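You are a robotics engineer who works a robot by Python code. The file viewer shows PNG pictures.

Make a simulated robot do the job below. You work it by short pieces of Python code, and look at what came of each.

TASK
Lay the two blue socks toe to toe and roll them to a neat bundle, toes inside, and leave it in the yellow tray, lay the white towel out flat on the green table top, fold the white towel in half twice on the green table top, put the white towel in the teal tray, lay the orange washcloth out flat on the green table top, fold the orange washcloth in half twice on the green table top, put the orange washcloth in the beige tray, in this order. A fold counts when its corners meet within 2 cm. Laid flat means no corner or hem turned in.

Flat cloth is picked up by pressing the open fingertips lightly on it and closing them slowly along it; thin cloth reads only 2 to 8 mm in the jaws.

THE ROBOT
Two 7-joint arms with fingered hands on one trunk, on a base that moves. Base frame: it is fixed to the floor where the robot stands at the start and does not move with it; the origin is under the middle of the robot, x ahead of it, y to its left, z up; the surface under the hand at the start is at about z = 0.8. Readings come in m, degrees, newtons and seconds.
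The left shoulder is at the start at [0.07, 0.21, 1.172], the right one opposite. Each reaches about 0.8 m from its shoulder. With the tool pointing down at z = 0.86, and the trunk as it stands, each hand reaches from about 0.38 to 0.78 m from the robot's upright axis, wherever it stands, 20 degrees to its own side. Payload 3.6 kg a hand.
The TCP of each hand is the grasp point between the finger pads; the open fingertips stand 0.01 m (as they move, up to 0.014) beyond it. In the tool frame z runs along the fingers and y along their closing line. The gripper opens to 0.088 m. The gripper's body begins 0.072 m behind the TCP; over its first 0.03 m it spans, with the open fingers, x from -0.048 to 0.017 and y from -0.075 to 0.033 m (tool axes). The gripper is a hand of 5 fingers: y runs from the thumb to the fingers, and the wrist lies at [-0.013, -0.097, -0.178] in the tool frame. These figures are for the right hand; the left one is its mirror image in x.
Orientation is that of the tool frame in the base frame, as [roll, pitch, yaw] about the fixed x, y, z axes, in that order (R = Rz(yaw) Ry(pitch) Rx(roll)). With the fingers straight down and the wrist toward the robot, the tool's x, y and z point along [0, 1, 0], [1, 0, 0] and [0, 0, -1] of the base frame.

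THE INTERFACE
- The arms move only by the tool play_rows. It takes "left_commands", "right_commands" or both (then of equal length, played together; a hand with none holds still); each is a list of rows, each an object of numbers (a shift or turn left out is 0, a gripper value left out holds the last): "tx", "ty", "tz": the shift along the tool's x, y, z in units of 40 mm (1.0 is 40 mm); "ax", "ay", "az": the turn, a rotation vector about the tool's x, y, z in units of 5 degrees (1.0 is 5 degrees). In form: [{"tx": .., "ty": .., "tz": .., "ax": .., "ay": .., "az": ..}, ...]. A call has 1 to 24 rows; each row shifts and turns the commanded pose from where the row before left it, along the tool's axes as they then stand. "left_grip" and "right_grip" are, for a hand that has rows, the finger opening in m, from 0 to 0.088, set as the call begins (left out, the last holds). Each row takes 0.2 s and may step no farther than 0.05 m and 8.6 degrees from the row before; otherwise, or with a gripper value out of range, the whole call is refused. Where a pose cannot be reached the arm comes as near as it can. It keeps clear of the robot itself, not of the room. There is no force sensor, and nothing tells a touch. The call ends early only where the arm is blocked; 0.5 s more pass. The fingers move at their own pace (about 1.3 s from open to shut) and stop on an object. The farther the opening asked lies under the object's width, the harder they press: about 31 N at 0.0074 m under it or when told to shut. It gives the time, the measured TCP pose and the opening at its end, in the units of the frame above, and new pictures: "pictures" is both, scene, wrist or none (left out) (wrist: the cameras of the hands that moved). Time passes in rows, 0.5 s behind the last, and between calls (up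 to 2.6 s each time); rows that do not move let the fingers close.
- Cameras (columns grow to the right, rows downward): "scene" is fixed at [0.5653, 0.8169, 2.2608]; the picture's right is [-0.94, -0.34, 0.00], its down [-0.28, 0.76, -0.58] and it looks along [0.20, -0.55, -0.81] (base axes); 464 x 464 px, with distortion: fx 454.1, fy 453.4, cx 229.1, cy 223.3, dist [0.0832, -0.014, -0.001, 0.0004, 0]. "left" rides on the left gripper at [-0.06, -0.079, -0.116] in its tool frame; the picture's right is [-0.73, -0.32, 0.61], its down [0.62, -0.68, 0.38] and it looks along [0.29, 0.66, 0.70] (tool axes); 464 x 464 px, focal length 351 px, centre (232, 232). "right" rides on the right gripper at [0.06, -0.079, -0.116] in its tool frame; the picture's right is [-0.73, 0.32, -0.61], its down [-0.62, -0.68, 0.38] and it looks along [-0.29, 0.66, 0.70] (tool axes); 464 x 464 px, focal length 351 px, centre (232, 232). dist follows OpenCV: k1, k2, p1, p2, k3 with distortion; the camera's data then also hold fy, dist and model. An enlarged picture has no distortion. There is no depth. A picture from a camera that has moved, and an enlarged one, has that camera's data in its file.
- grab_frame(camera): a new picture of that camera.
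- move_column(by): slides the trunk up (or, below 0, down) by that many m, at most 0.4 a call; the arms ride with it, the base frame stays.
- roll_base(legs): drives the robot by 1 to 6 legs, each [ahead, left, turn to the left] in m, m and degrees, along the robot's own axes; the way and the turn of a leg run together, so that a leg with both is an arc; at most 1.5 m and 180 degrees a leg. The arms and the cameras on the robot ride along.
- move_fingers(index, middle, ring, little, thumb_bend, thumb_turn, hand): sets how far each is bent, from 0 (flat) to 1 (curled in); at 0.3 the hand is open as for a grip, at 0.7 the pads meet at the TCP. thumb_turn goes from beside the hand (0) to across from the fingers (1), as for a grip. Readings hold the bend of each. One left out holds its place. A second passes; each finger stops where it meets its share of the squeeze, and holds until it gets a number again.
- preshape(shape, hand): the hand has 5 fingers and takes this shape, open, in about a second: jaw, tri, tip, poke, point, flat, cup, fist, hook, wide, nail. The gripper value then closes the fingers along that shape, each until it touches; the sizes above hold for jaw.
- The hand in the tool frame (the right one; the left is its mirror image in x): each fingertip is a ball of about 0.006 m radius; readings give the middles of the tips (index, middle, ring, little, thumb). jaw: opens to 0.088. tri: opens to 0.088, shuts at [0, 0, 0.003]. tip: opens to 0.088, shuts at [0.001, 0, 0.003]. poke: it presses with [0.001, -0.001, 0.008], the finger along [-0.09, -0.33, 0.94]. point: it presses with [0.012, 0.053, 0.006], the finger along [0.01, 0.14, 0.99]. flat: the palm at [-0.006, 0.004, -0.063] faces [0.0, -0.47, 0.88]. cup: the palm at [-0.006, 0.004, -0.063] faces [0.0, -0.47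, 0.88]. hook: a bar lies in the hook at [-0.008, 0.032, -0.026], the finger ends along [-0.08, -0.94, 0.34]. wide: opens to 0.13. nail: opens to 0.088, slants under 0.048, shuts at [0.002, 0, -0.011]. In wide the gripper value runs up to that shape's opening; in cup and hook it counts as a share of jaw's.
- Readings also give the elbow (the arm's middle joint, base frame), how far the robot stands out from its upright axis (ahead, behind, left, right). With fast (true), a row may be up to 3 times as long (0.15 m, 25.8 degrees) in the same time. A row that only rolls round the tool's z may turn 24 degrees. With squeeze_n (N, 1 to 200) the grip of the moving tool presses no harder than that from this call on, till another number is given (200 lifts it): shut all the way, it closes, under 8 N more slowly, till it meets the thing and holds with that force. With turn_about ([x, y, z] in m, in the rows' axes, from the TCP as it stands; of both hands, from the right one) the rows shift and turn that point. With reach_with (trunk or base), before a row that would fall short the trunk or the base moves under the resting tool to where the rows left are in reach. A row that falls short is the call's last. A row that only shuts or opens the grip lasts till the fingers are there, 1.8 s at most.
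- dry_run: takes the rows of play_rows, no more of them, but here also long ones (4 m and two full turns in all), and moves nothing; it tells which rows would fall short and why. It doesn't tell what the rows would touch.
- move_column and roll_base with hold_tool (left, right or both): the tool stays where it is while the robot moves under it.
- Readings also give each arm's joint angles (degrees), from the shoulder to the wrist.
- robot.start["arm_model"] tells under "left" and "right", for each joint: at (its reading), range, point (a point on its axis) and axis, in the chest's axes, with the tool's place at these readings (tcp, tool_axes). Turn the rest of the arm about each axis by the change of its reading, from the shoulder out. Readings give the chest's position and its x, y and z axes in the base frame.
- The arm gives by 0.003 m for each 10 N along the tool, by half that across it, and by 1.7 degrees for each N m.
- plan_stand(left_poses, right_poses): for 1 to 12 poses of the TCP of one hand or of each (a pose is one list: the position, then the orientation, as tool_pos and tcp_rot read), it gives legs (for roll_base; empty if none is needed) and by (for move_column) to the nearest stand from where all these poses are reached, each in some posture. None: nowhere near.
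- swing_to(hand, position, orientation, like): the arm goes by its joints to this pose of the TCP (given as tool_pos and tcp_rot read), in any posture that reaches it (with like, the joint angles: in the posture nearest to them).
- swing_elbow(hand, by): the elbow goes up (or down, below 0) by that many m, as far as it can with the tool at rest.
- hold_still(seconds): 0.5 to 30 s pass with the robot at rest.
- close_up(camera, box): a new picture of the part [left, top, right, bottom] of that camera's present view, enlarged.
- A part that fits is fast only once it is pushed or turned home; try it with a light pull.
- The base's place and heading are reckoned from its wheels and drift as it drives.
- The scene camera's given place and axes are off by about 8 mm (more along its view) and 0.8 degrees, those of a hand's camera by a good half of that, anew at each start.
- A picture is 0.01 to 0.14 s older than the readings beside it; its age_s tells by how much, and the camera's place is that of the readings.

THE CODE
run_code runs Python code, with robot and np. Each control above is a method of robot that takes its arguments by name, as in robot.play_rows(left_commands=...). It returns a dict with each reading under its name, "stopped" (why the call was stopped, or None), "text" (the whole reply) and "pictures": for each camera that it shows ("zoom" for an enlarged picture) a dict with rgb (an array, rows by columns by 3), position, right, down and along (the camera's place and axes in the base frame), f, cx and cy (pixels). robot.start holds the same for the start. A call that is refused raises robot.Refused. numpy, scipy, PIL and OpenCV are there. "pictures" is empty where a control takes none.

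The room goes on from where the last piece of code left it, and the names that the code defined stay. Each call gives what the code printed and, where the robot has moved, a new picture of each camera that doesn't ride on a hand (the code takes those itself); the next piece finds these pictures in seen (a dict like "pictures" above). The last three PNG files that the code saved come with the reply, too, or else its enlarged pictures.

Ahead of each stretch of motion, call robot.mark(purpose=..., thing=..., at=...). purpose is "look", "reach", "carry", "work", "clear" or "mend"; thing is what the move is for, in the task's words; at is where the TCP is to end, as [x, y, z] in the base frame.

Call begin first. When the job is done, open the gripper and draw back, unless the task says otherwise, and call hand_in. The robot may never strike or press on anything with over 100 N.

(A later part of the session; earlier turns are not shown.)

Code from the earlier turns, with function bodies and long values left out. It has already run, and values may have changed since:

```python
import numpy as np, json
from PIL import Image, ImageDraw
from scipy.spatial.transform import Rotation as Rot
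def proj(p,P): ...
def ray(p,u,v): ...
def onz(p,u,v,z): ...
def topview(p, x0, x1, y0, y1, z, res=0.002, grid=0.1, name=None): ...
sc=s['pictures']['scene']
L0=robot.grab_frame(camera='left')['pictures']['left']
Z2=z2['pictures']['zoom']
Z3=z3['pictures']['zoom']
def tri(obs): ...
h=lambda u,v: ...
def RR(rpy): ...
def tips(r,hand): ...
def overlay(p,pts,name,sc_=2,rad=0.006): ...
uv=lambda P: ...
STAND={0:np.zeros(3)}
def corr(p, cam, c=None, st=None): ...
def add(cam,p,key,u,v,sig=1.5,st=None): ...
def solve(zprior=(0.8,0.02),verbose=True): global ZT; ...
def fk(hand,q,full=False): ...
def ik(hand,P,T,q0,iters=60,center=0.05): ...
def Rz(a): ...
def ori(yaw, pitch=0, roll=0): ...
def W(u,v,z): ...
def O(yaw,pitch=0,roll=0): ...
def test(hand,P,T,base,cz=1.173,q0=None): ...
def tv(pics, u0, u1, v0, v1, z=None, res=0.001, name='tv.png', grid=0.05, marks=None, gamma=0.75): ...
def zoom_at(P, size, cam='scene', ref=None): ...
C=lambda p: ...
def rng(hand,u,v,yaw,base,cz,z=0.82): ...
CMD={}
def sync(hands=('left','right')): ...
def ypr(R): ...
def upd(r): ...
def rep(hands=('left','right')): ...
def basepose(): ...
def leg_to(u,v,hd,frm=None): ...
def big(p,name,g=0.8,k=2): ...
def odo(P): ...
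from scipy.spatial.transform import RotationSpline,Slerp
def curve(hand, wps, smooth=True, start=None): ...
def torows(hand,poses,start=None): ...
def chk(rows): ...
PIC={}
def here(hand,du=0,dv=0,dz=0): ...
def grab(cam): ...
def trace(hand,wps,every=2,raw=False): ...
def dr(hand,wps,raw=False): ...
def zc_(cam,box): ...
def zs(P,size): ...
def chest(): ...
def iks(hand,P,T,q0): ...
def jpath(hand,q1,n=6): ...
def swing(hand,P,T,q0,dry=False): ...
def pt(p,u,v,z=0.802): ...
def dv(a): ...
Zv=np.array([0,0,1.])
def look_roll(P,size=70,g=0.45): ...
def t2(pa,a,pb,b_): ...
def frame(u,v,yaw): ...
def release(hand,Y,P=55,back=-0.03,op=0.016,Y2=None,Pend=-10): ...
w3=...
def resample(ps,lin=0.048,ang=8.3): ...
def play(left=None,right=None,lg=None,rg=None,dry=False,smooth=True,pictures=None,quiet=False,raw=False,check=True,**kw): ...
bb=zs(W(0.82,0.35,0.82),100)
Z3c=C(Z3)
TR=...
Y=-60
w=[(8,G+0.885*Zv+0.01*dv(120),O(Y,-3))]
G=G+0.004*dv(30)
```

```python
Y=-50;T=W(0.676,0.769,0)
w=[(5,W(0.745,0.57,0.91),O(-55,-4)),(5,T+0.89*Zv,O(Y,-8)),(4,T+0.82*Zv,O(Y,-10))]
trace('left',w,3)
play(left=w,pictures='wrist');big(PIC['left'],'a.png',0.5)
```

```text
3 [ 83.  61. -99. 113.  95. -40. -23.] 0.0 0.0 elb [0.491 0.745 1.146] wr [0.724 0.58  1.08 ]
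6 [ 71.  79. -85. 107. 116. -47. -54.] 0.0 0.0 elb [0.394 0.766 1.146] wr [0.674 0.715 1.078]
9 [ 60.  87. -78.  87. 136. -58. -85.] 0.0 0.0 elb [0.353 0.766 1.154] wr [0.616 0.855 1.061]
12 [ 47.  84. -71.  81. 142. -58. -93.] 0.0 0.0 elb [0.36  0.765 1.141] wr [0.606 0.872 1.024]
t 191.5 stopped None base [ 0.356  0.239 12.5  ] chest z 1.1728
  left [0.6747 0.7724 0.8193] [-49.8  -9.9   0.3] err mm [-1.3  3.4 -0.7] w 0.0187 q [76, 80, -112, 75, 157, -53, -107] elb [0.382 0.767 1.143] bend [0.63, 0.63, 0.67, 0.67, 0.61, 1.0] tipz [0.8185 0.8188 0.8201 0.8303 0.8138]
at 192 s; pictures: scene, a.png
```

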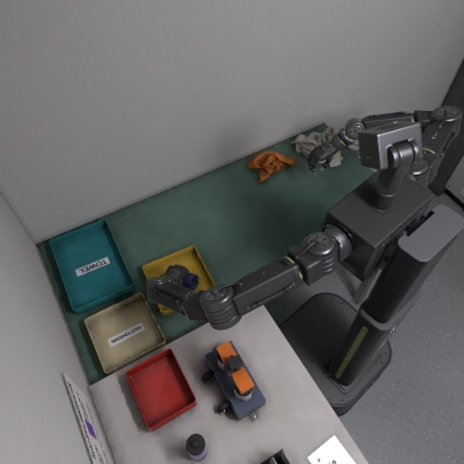

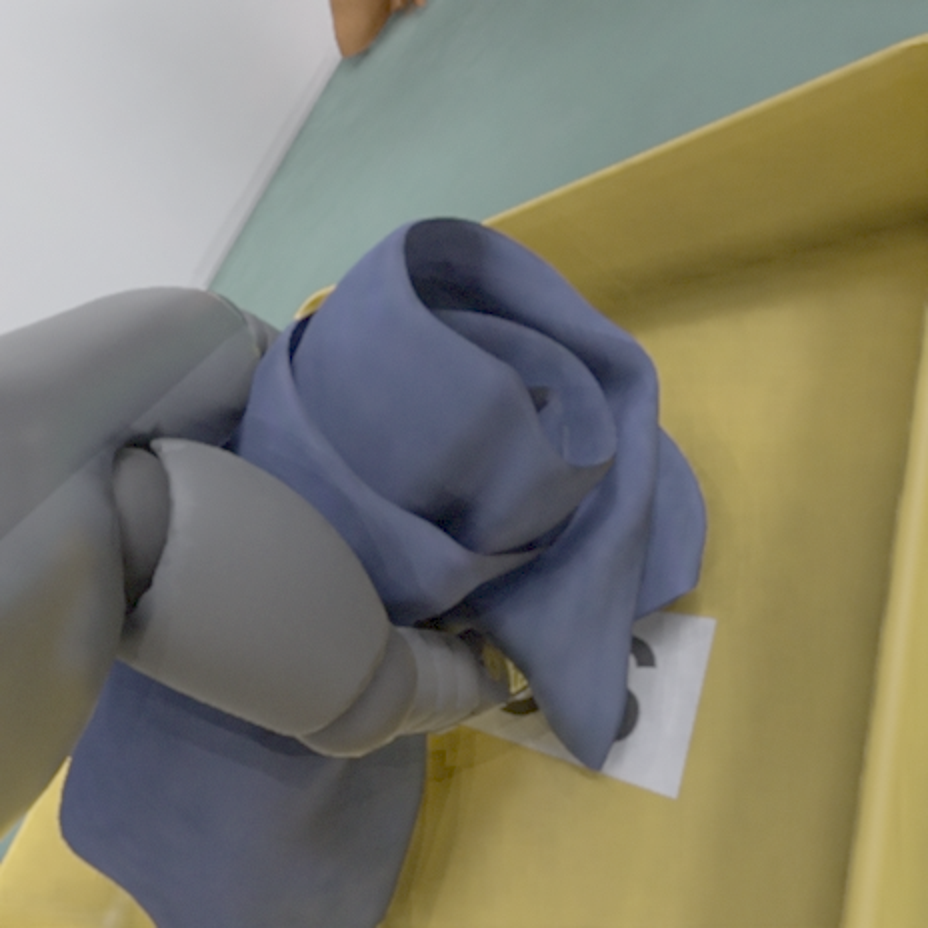

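```python
robot.mark(purpose='clear',thing='sock roll',at=W(0.72,0.66,0.95).tolist())
w=[(5,T+0.818*Zv,O(Y,-4)),(4,T+0.90*Zv,O(Y,-4)),(4,W(0.73,0.64,0.95),O(-40,-5))]
play(left=w,lg=0.088,pictures='wrist')
big(zs(W(0.688,0.779,0.82),75),'c.png',0.45);big(zc_('right',[120,0,300,180]),'b.png',0.5)
```

```text
t 195.0 stopped None base [ 0.356  0.239 12.5  ] chest z 1.1728
  left [0.7297 0.6418 0.9509] [-39.9  -5.2   0.2] err mm [-0.3  1.8  0.9] w 0.0816 q [90, 86, -99, 112, 110, -44, -37] elb [0.362 0.769 1.168] bend [0.3, 0.3, 0.3, 0.3, 0.35, 0.97] tipz [0.9535 0.9518 0.9559 0.9714 0.9455]
at 196 s; pictures: scene, c.png, b.png
```

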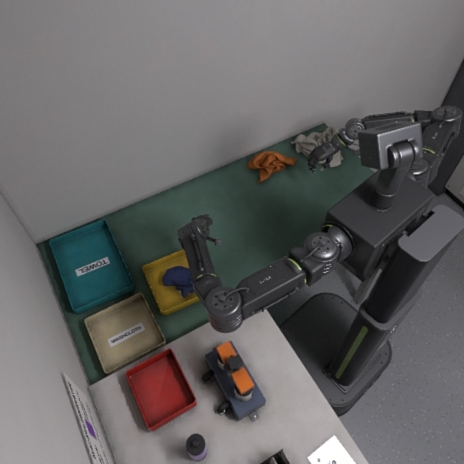

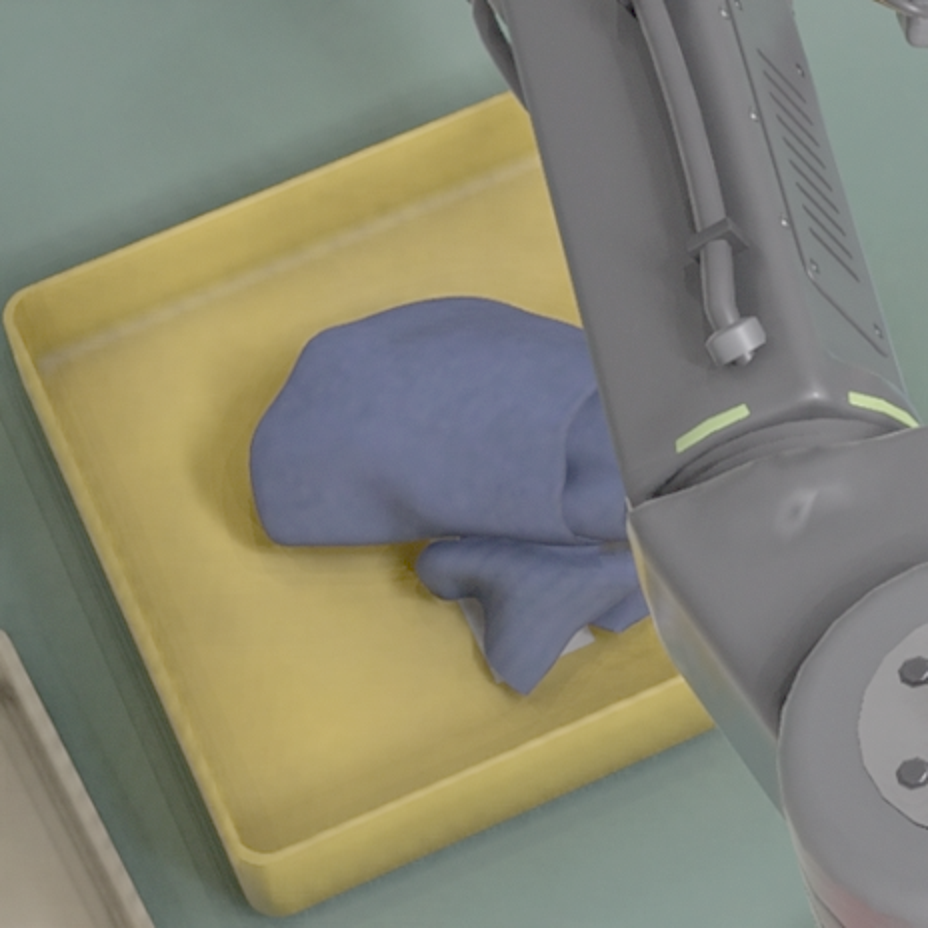

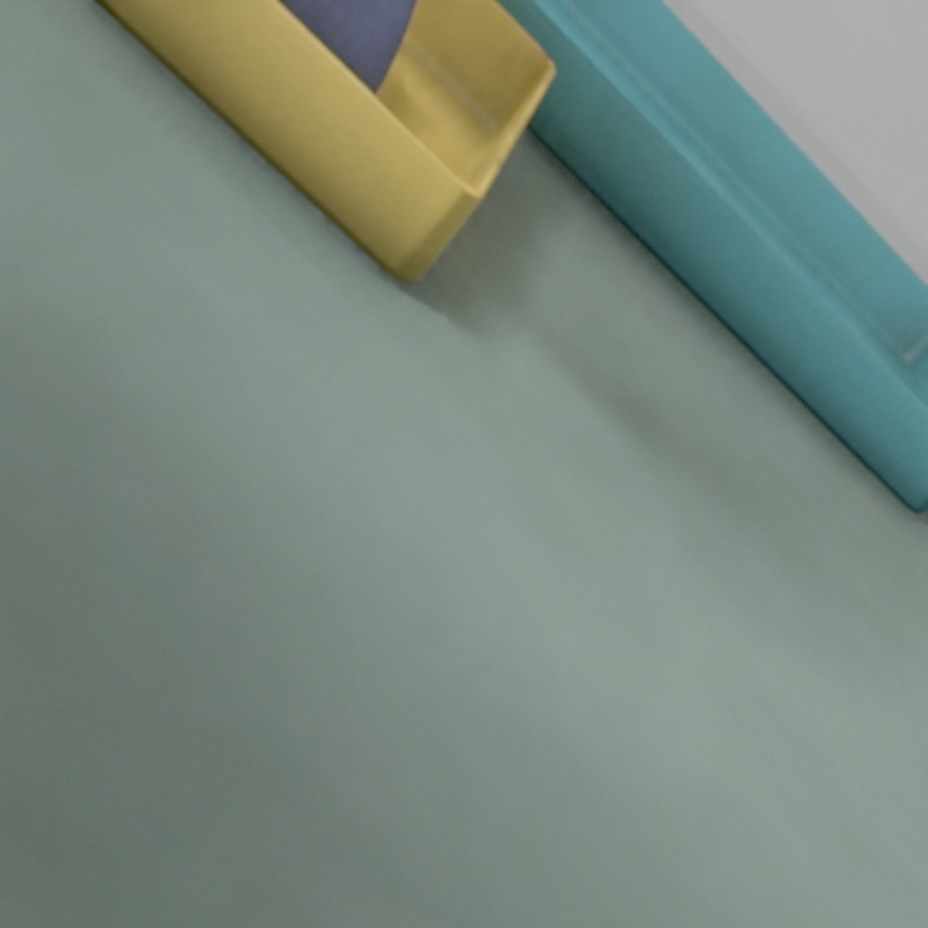

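```python
robot.mark(purpose='mend',thing='sock roll (loose cuff)',at=W(0.715,0.75,0.82).tolist())
play(left=[(5,W(0.715,0.752,0.895),O(-50,18))],lg=0.04,pictures='wrist');big(PIC['left'],'a.png',0.5)
b=zs(W(0.688,0.779,0.82),75);big(b,'c.png',0.45)
```

```text
t 197.4 stopped None base [ 0.356  0.239 12.5  ] chest z 1.1728
  left [0.7133 0.7535 0.8934] [-50.   17.9   0. ] err mm [-1.7  1.5 -1.6] w 0.0398 q [86, 76, -100, 89, 105, -65, -55] elb [0.414 0.767 1.16 ] bend [0.51, 0.52, 0.52, 0.52, 0.51, 1.0] tipz [0.8817 0.8826 0.8851 0.8942 0.8992]
at 197 s; pictures: scene, a.png, c.png
```

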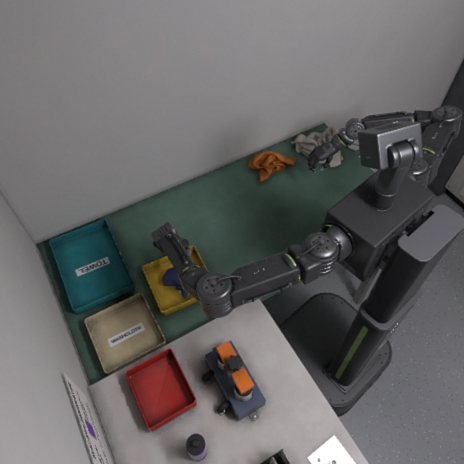

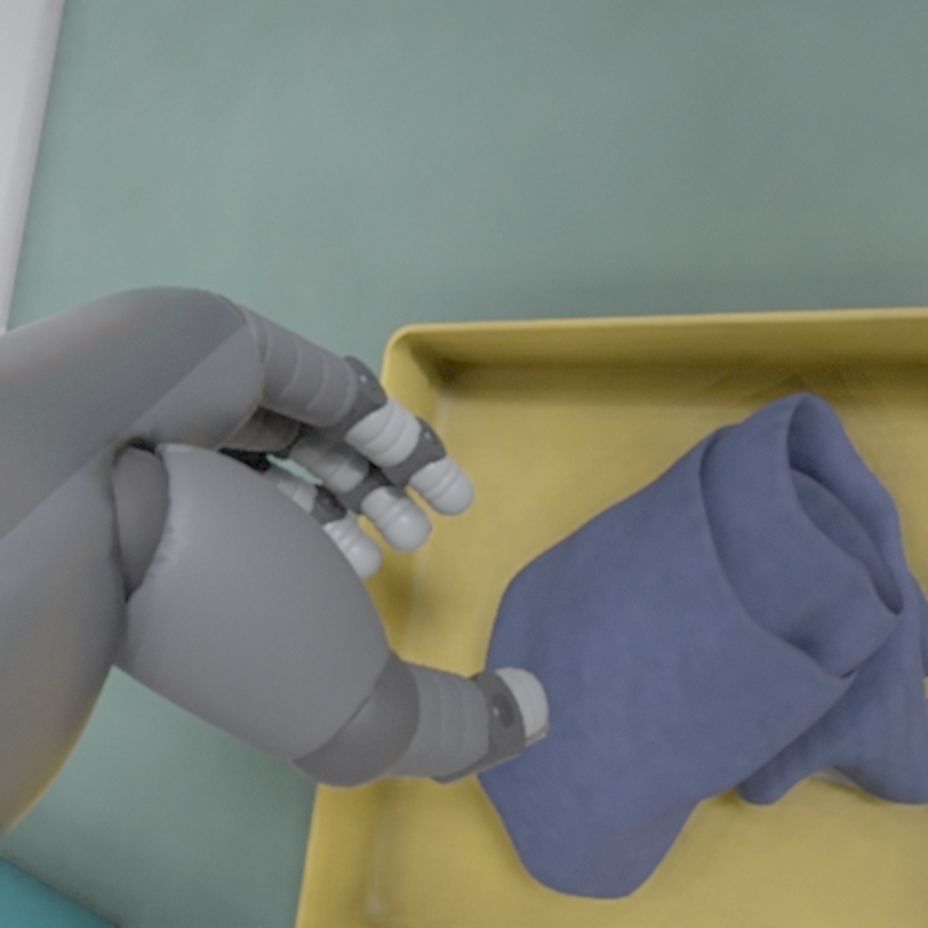

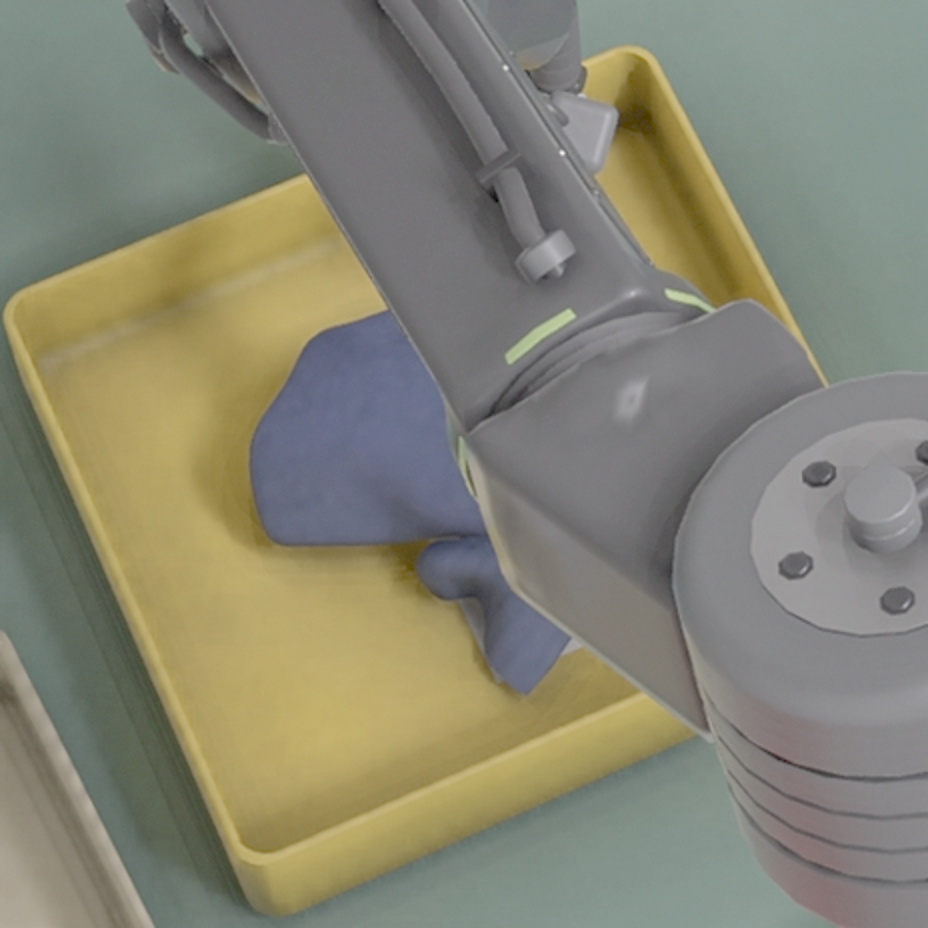

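```python
p=PIC['left']
for zz in (0.82,0.83,0.84):
    print(zz,'back',pt(p,510,582,zz),pt(p,610,510,zz),pt(p,700,445,zz),pt(p,805,393,zz),'| scene',pt(b,460,297,zz),pt(b,585,330,zz),'front',pt(p,700,802,zz),pt(p,852,680,zz),'| scene',pt(b,280,545,zz),pt(b,570,540,zz))
print('cuff',pt(b,527,693,0.812),pt(b,610,630,0.806),pt(b,420,570,0.815))
print(t2(p,(852,680),b,(572,535)))
```

```text
0.82 back [0.737 0.753] [0.706 0.729] [0.681 0.709] [0.654 0.695] | scene [0.738 0.757] [0.71 0.73] front [0.676 0.805] [0.642 0.768] | scene [0.689 0.836] [0.65  0.764]
0.83 back [0.732 0.753] [0.703 0.73 ] [0.679 0.711] [0.653 0.697] | scene [0.732 0.758] [0.704 0.731] front [0.675 0.802] [0.642 0.767] | scene [0.684 0.838] [0.645 0.765]
0.84 back [0.727 0.752] [0.7  0.73] [0.677 0.713] [0.653 0.7  ] | scene [0.726 0.76 ] [0.699 0.733] front [0.673 0.799] [0.642 0.766] | scene [0.679 0.839] [0.64  0.767]
cuff [0.617 0.794] [0.626 0.764] [0.665 0.804]
(array([0.642, 0.766, 0.839]), 0.0002)
at 197 s; pictures: none, as the robot has not moved
```

```python
sync(('left',));Y=-49;F=frame(0.700,0.727,131)
w=[(3,F(0.009,0.862),O(Y,24)),(3,F(0.0127,0.8255),O(Y,24))]
wc=[(4,F(0.018,0.825),O(Y,22))]
wa=[(2,F(0.012,0.842,-0.008),O(Y,9)),(3,F(0.012,0.868,-0.02),O(Y,-8)),(3,F(0.042,0.87,-0.028),O(Y,-25)),(3,F(0.08,0.846,-0.03),O(Y,-38))]
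print(dr('left',w+wc+wa));trace('left',w+wc+wa,3)
```

```text
left hand would fall short: row 21 (row 21: joint 5, 6 at its end (1 is at the shoulder); short by 0.015 m and 4.0 degrees; the last pose is in reach with the trunk moved by -0.1 m; with reach_with the robot looks for a place from which the rows are in reach)
3 [ 80.  76. -97.  95.  95. -64. -44.] 0.0 0.0 elb [0.413 0.765 1.15 ] wr [0.693 0.754 1.064]
6 [ 72.  74. -94.  92.  94. -60. -46.] 0.0 0.0 elb [0.418 0.763 1.135] wr [0.691 0.757 1.027]
9 [ 68.  75. -90.  92.  95. -59. -48.] 0.0 0.0 elb [0.411 0.763 1.132] wr [0.684 0.764 1.026]
12 [ 62.  79. -83.  89. 111. -54. -63.] 0.0 0.0 elb [0.391 0.765 1.134] wr [0.663 0.801 1.033]
15 [ 50.  81. -70.  82. 135. -56. -84.] 0.0 0.0 elb [0.375 0.765 1.131] wr [0.638 0.849 1.031]
18 [  18.   74.  -32.   67.  147.  -70. -101.] 0.0 0.0 elb [0.366 0.755 1.086] wr [0.596 0.908 0.99 ]
21 [  22.   70.  -43.   50.  164.  -81. -116.] 0.006 2.9 elb [0.379 0.749 1.067] wr [0.553 0.943 0.934]
at 197 s; pictures: scene
```

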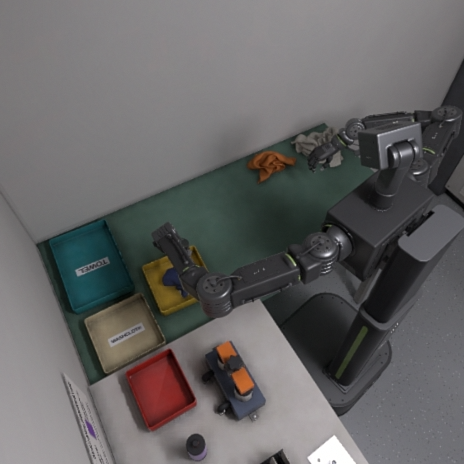

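```python
Lc=corr(L0,'left');Sc=corr(sc,'scene',st=np.zeros(3))
print('knob',tri([(Lc,*h(152,858)),(Sc,588/2.5,905/2.5)]),uv(tri([(Lc,*h(152,858)),(Sc,588/2.5,905/2.5)])[0]))
wa=[(2,F(0.012,0.842,-0.008),O(Y,9)),(3,F(0.012,0.868,-0.02),O(Y+2,-8)),(3,F(0.042,0.87,-0.028),O(Y+4,-22)),(3,F(0.08,0.846,-0.03),O(Y+6,-32))]
t=dr('left',w+wc+wa);print(t);assert 'every' in t
play(left=w,rg=None,lg=0.04,quiet=True)
play(left=wc,lg=0,pictures='wrist');big(PIC['left'],'b.png',0.55)
play(left=wa,pictures='wrist');big(PIC['left'],'a.png',0.55);big(zs(W(0.688,0.779,0.82),75),'c.png',0.45)
```

```text
knob (array([0.7086, 0.4217, 1.0243]), [0.0012, 0.0012]) [0.272 0.779 1.024]
every row is in reach
t 200.7 stopped None base [ 0.356  0.239 12.5  ] chest z 1.1727
  left [0.6901 0.7409 0.8281] [-48.7  22.2   0.2] err mm [1.9 0.3 3.1] w 0.0028 q [81, 75, -105, 93, 98, -56, -49] elb [0.415 0.762 1.15 ] bend [0.67, 0.68, 0.68, 0.68, 0.66, 1.0] tipz [0.8225 0.8215 0.8241 0.8342 0.8324]
t 204.0 stopped None base [ 0.356  0.239 12.5  ] chest z 1.1694
  left [0.6715 0.8071 0.8491] [-43.  -32.1   0.1] err mm [1.4 0.  3.1] w 0.0 q [17, 75, -41, 57, 165, -73, -114] elb [0.362 0.755 1.082] bend [0.7, 0.71, 0.72, 0.72, 0.64, 1.0] tipz [0.8469 0.8475 0.8485 0.858  0.8382]
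at 204 s; pictures: scene, b.png, a.png, c.png
```

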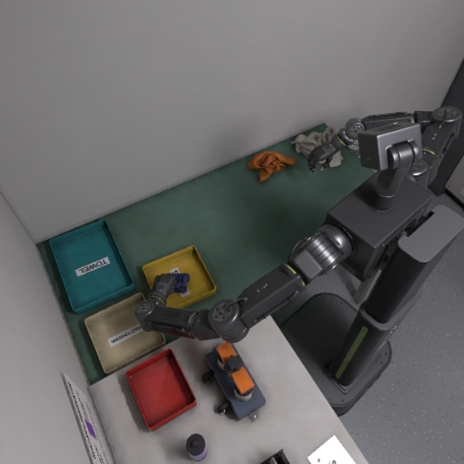

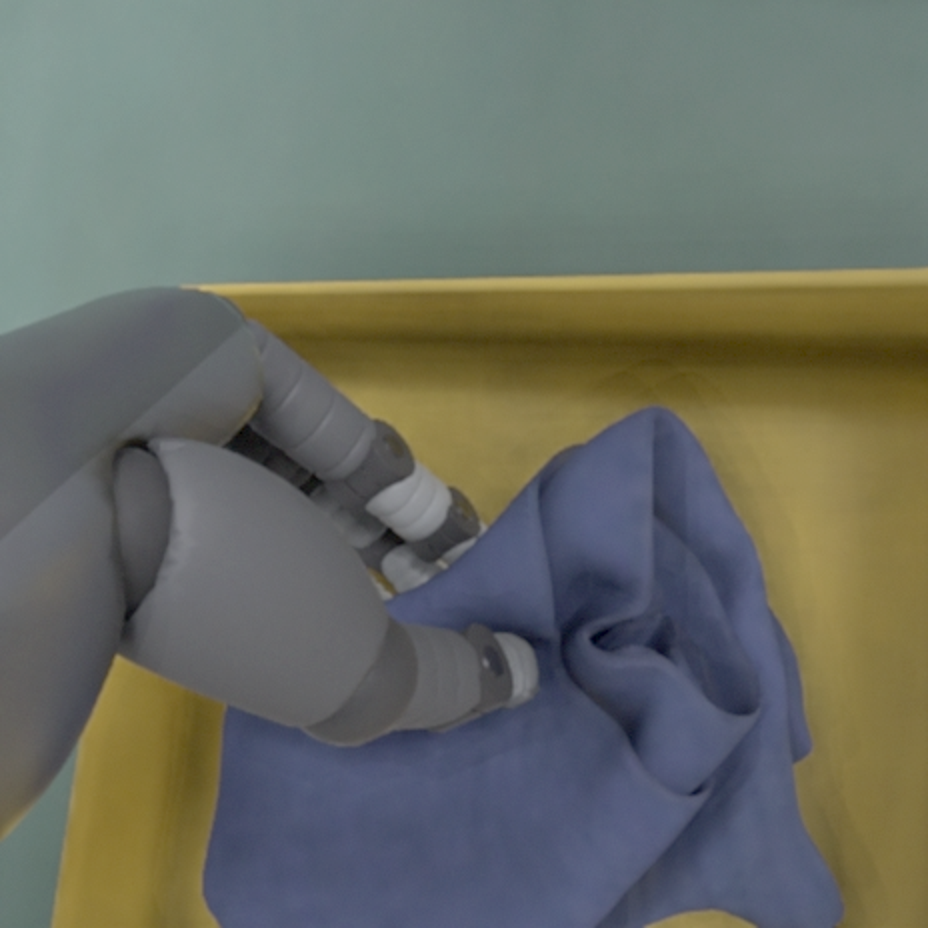

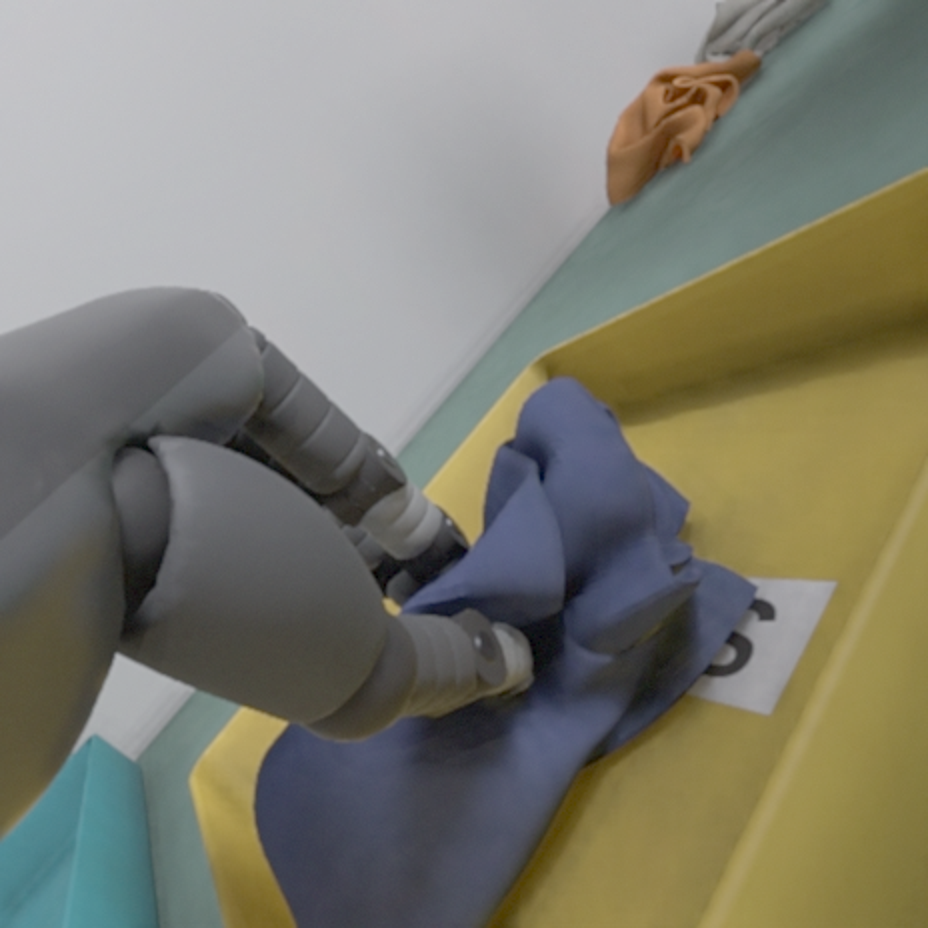

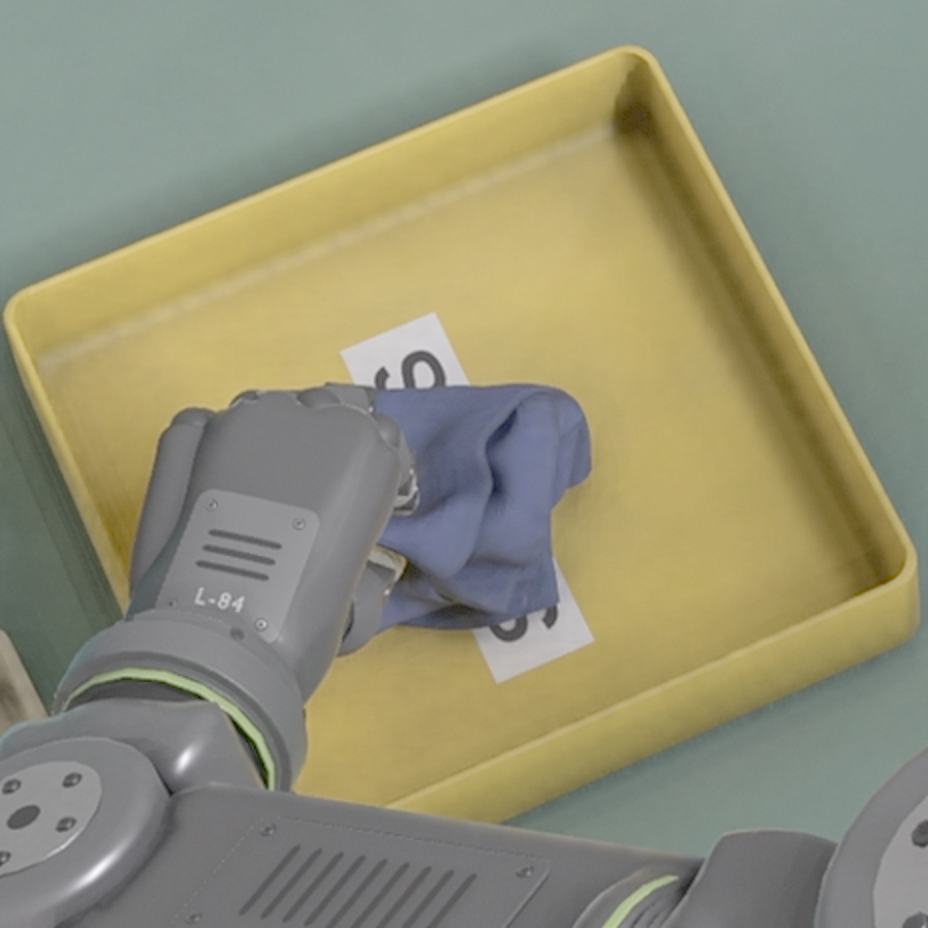

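```python
w=[(2,F(0.091,0.841,-0.032),O(-38,-29))]
w3=[(2,F(0.093,0.845,-0.032),O(-38,-27)),(2,F(0.106,0.868,-0.032),O(-38,-18)),(3,F(0.085,0.91,-0.032),O(-36,-6)),(5,W(0.76,0.62,0.96),O(-25,0))]
t=dr('left',w+w3);print(t);assert 'every' in t
trace('left',w+w3,2)
play(left=w)
robot.mark(purpose='clear',thing='sock roll',at=W(0.76,0.62,0.96).tolist())
play(left=w3,lg=0.02,pictures='wrist');big(zs(W(0.688,0.779,0.82),75),'c.png',0.45)
```

```text
every row is in reach
2 [ -3.  64.   1.  61. 136. -73. -98.] 0.0 0.0 elb [0.339 0.733 1.032] wr [0.537 0.932 0.95 ]
4 [ -4.  63.   4.  63. 132. -74. -95.] 0.0 0.0 elb [0.337 0.732 1.03 ] wr [0.539 0.931 0.959]
6 [ -9.  70.   7.  70. 128. -70. -88.] 0.0 0.0 elb [0.326 0.745 1.063] wr [0.546 0.928 1.007]
8 [-15.  76.  11.  79. 123. -66. -76.] 0.0 0.0 elb [0.321 0.754 1.096] wr [0.568 0.906 1.055]
10 [-19.  80.  15.  89. 117. -61. -61.] 0.0 0.0 elb [0.323 0.759 1.118] wr [0.593 0.869 1.091]
12 [-18.  92.   7. 103. 114. -46. -40.] 0.0 0.0 elb [0.341 0.766 1.173] wr [0.627 0.788 1.116]
14 [-35. 121.  14. 115. 110. -21.  -8.] 0.0 0.0 elb [0.434 0.739 1.285] wr [0.677 0.672 1.138]
t 205.2 stopped None base [ 0.356  0.239 12.5  ] chest z 1.1694
  left [0.6657 0.8173 0.8421] [-37.9 -29.1   0.2] err mm [1.2 0.6 1.1] w 0.0 q [8, 77, -33, 61, 165, -66, -112] elb [0.347 0.755 1.089] bend [0.7, 0.71, 0.72, 0.72, 0.64, 1.0] tipz [0.8397 0.8403 0.8415 0.8514 0.8319]
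t 208.6 stopped None base [ 0.356  0.239 12.5  ] chest z 1.1694
  left [0.7622 0.6192 0.9627] [-24.9  -0.1   0.1] err mm [ 2.2 -0.8  2.7] w 0.0209 q [31, 68, -25, 116, 78, -68, -3] elb [0.405 0.75  1.075] bend [0.61, 0.61, 0.61, 0.61, 0.61, 1.0] tipz [0.9598 0.9589 0.9629 0.9729 0.9602]
at 209 s; pictures: scene, c.png
```

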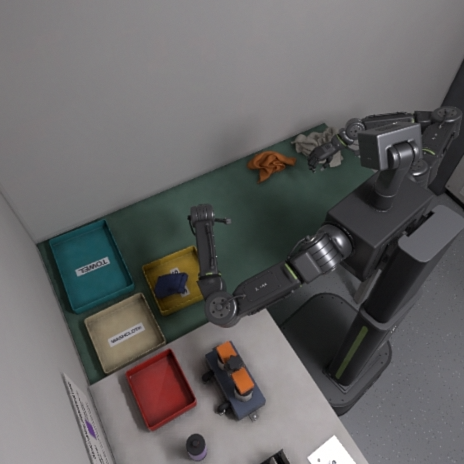

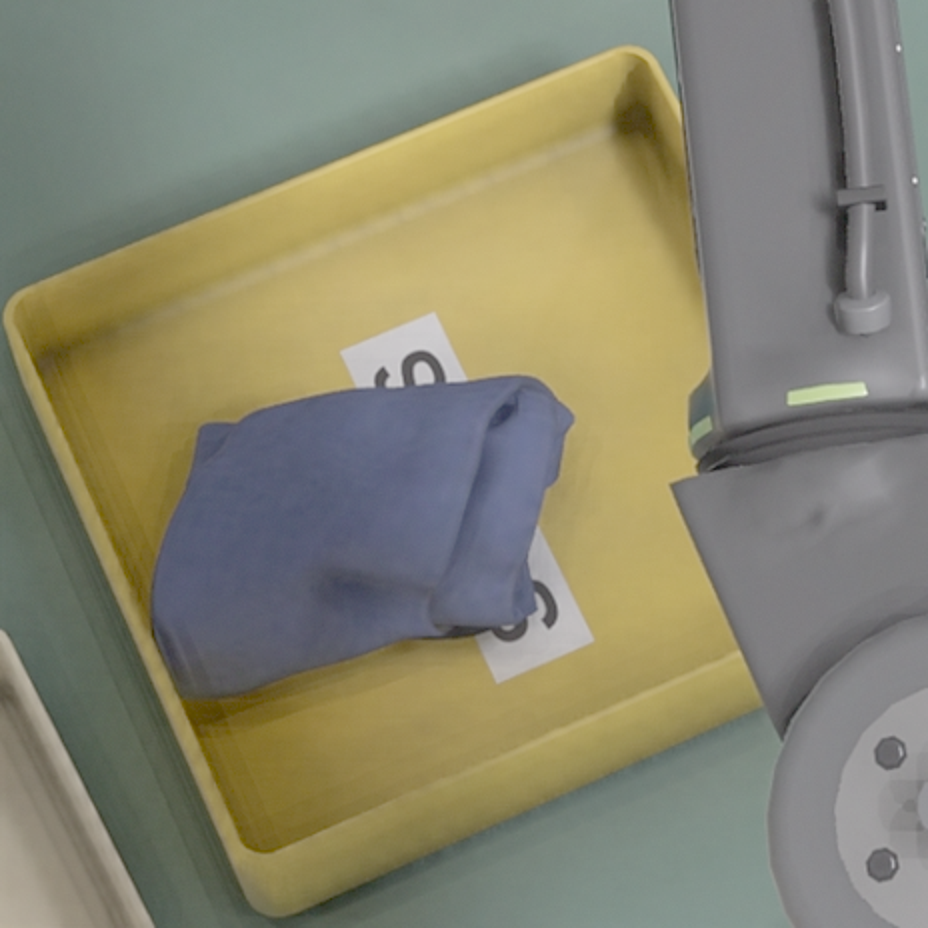

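```python
S=robot.grab_frame(camera='scene')['pictures']['scene']
a=np.concatenate([sc['rgb'][320:440,180:290],S['rgb'][320:440,180:290]],1)
Image.fromarray(a).resize((880,480),Image.BICUBIC).save('a.png')
big(Z2,'b.png',0.8)
big(zc_('right',[0,0,464,464]),'c.png')
```

```text
at 209 s; pictures: a.png, b.png, c.png
```

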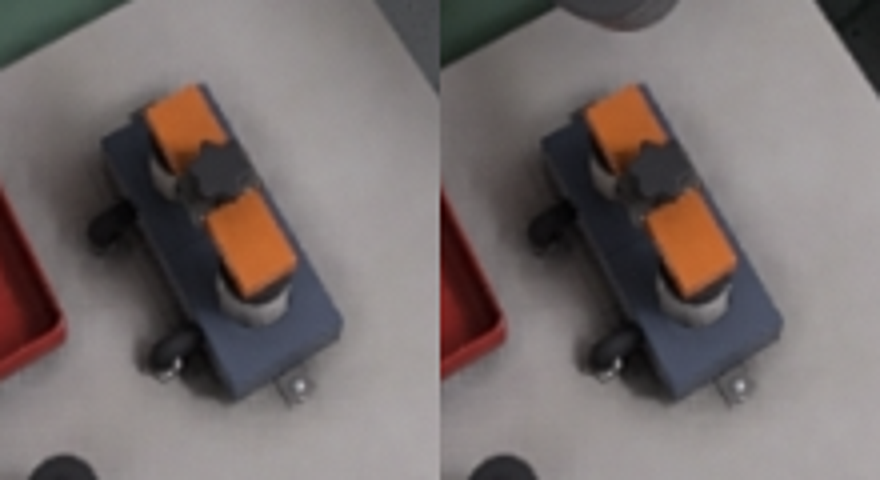

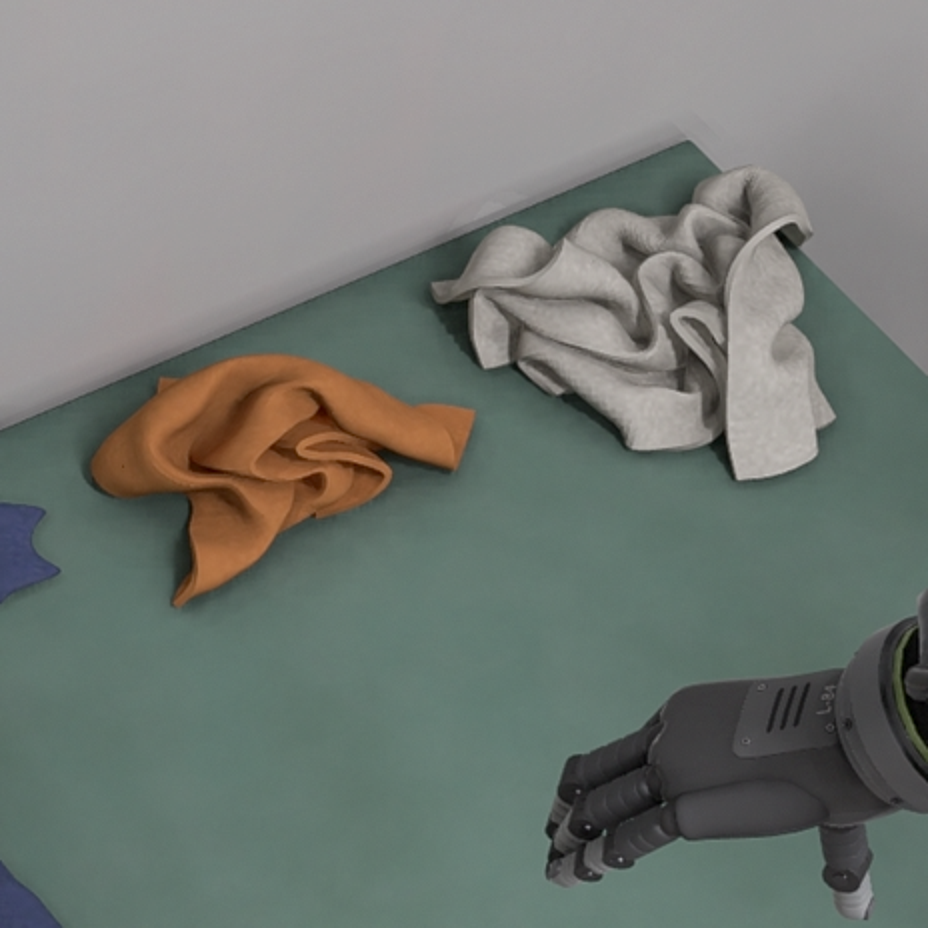

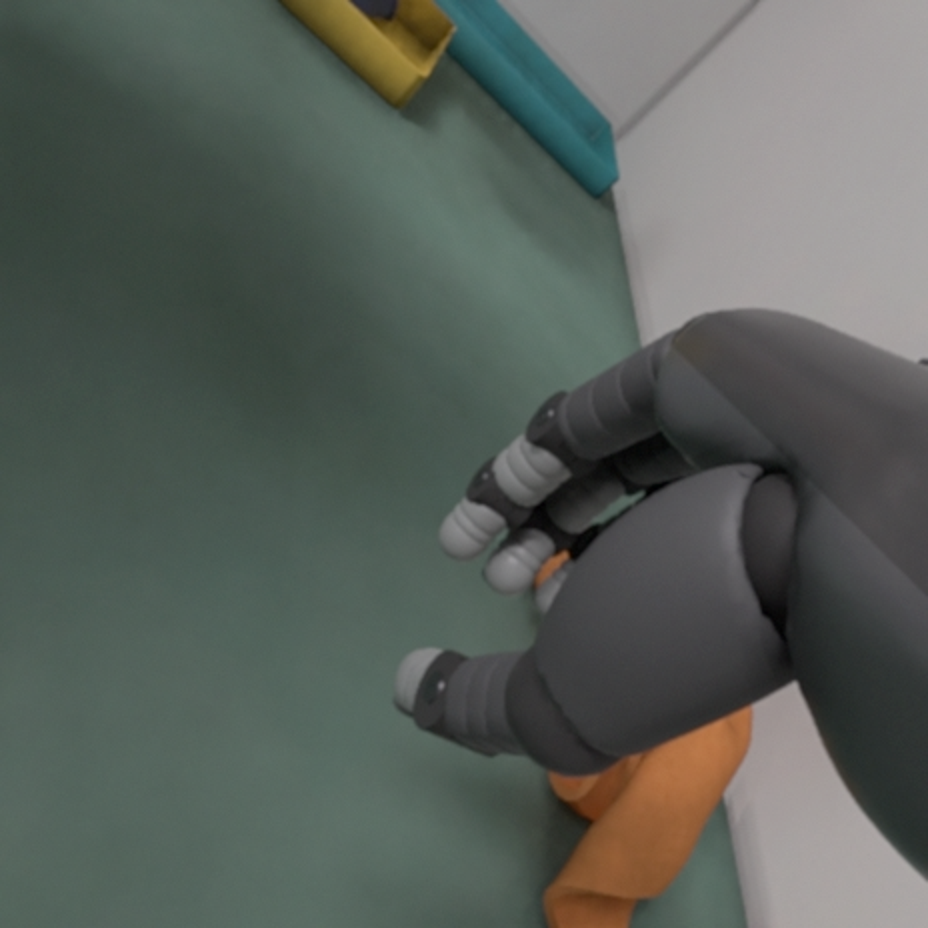

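```python
robot.mark(purpose='reach',thing='white towel',at=W(0.95,-0.08,0.85).tolist())
print(leg_to(0.40,0.22,-10))
r=upd(robot.roll_base(legs=[leg_to(0.40,0.22,-10)]));sync();rep()
STAND[2]=STAND[1].copy();cur_stand=2
sync()
wl=[(10,W(0.90,0.16,1.0),O(-50,-5))]
wr=[(10,W(0.88,-0.16,0.98),O(15,0))]
play(left=wl,right=wr,dry=True);trace('left',wl,5);trace('right',wr,5)
```

```text
[0.0441992456509891, -0.020128643560565013, -22.5]
t 210.6 stopped None base [ 0.402  0.222 -9.1  ] chest z 1.1692
  left [0.9219 0.4238 0.9616] [-46.8  -0.1   0. ] err mm [0. 0. 0.] w 0.0209 q [31, 68, -25, 116, 78, -68, -3] elb [0.637 0.677 1.075] bend [0.61, 0.61, 0.61, 0.61, 0.61, 1.0] tipz [0.9587 0.9578 0.9617 0.9717 0.9591]
  right [ 0.771  -0.0563  0.9318] [ 57.9 -10.   -0.1] err mm [0. 0. 0.] w 0.0221 q [77, 82, -92, 124, 108, -38, -40] elb [ 0.462 -0.306  1.152] bend [0.6, 0.6, 0.6, 0.6, 0.6, 1.0] tipz [0.9316 0.9315 0.9346 0.9445 0.9257]
10 rows: every row is in reach
5 [ 67.  58. -66. 120.  68. -63.  22.] 0.0 0.0 elb [0.716 0.634 1.108] wr [0.851 0.379 1.154]
10 [ 87.  38. -87. 115.  61. -59.  43.] 0.0 0.0 elb [0.787 0.542 1.158] wr [0.838 0.254 1.169]
5 [ 75.  79. -82. 117.  92. -44. -11.] 0.0 0.0 elb [ 0.477 -0.303  1.15 ] wr [ 0.744 -0.187  1.124]
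10 [ 79.  72. -79. 107.  79. -55.  13.] 0.0 0.0 elb [ 0.514 -0.296  1.151] wr [ 0.79  -0.197  1.158]
at 211 s; pictures: scene
```

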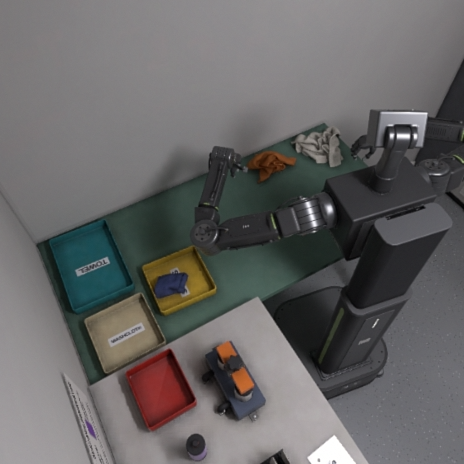

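```python
TS=robot.close_up(camera='scene',box=[285,115,350,180])['pictures']['zoom'];big(TS,'a.png',0.9)
TR0=robot.grab_frame(camera='right')['pictures']['right'];big(TR0,'b.png',0.9)
TL0=robot.grab_frame(camera='left')['pictures']['left'];big(TL0,'c.png',0.9)
```

```text
at 211 s; pictures: a.png, b.png, c.png
```

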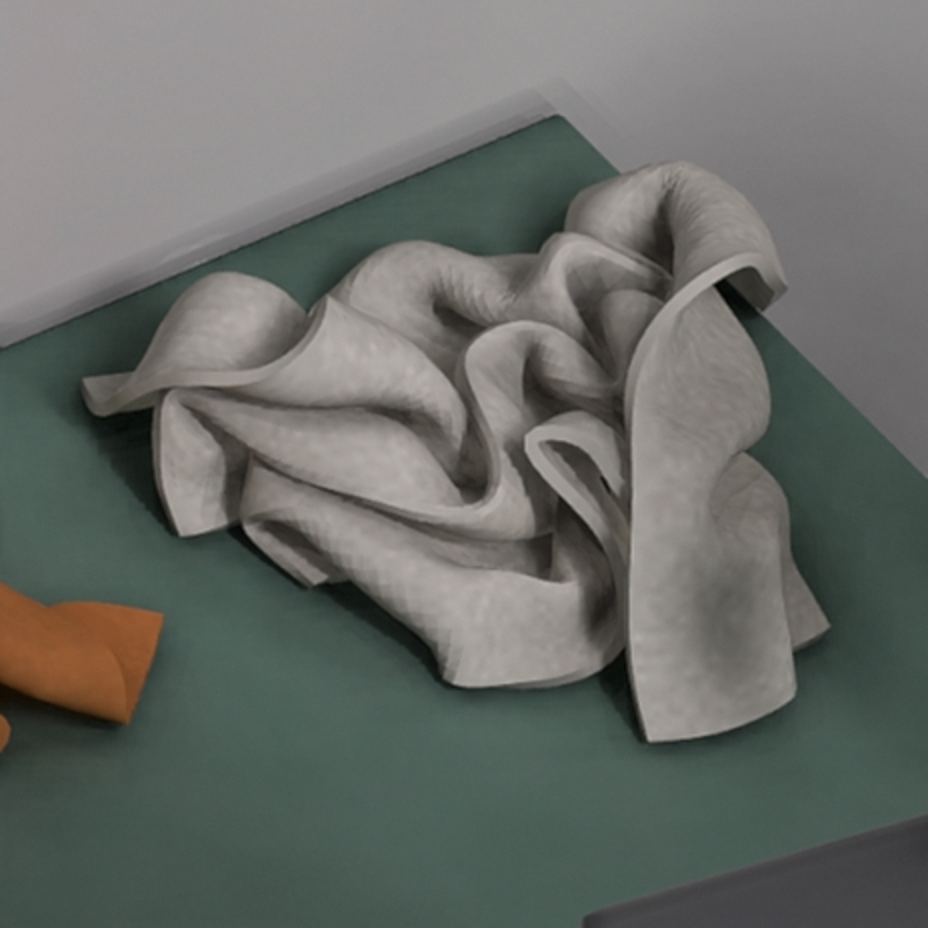

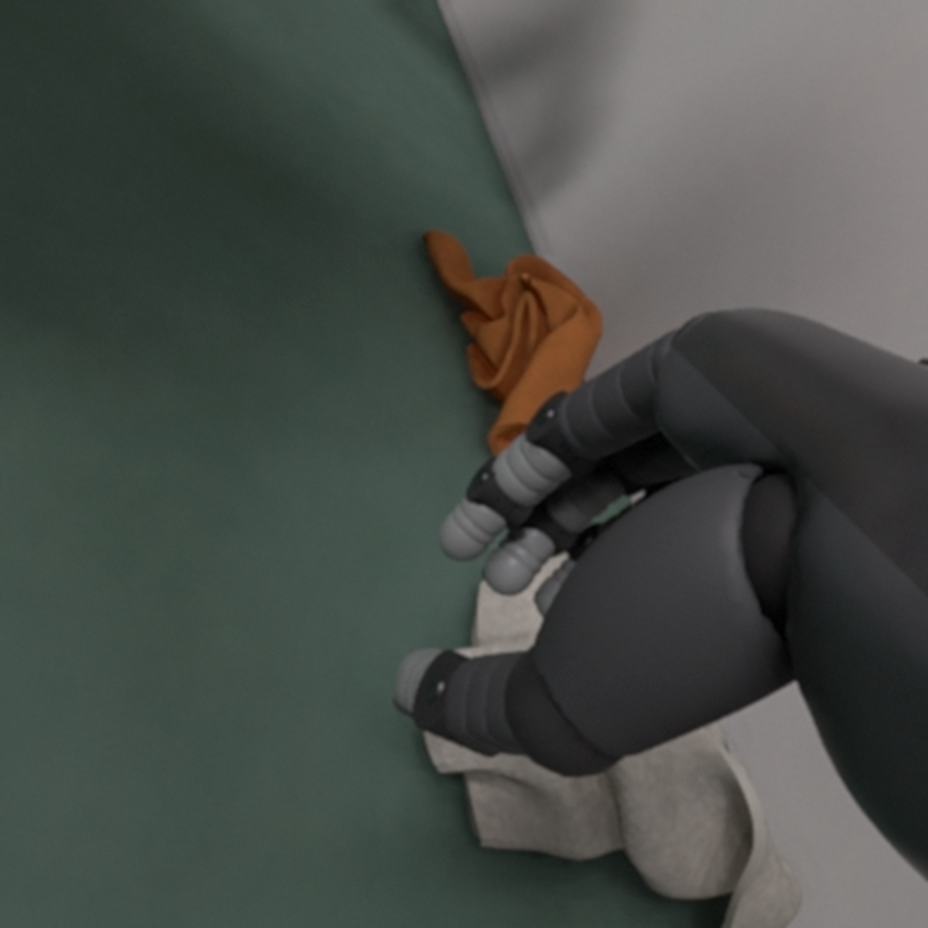

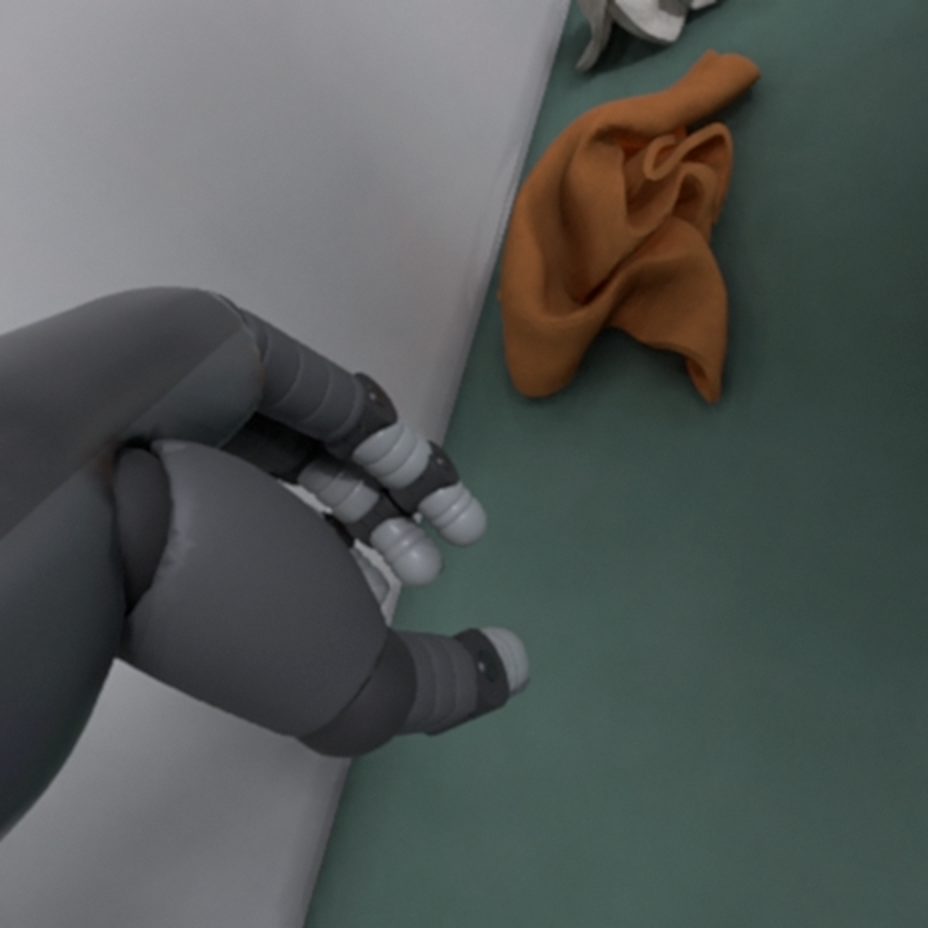

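```python
wl=[(9,W(0.86,0.09,0.97),O(-45,0))]
wr=[(9,W(0.85,-0.22,0.985),O(22,5))]
play(left=wl,right=wr,lg=0.028,rg=0.028,pictures='wrist')
TR1=robot.grab_frame(camera='right')['pictures']['right'];big(TR1,'b.png',0.9)
TL1=robot.grab_frame(camera='left')['pictures']['left'];big(TL1,'c.png',0.9)
```

```text
t 213.7 stopped None base [ 0.402  0.222 -9.1  ] chest z 1.1705
  left [0.8584 0.0911 0.9718] [-45.2   0.1   0.1] err mm [-1.6  1.1  1.8] w 0.0279 q [85, 23, -89, 112, 55, -70, 58] elb [0.805 0.463 1.148] bend [0.58, 0.57, 0.57, 0.57, 0.58, 1.0] tipz [0.9688 0.9686 0.9718 0.9811 0.9696]
  right [ 0.8493 -0.2172  0.9839] [22.1  4.8  0.3] err mm [-0.7  2.8 -1.1] w 0.0271 q [88, 77, -88, 100, 94, -59, -9] elb [ 0.488 -0.302  1.167] bend [0.57, 0.57, 0.57, 0.57, 0.58, 1.0] tipz [0.9792 0.979  0.9818 0.9919 0.9826]
at 214 s; pictures: scene, b.png, c.png
```

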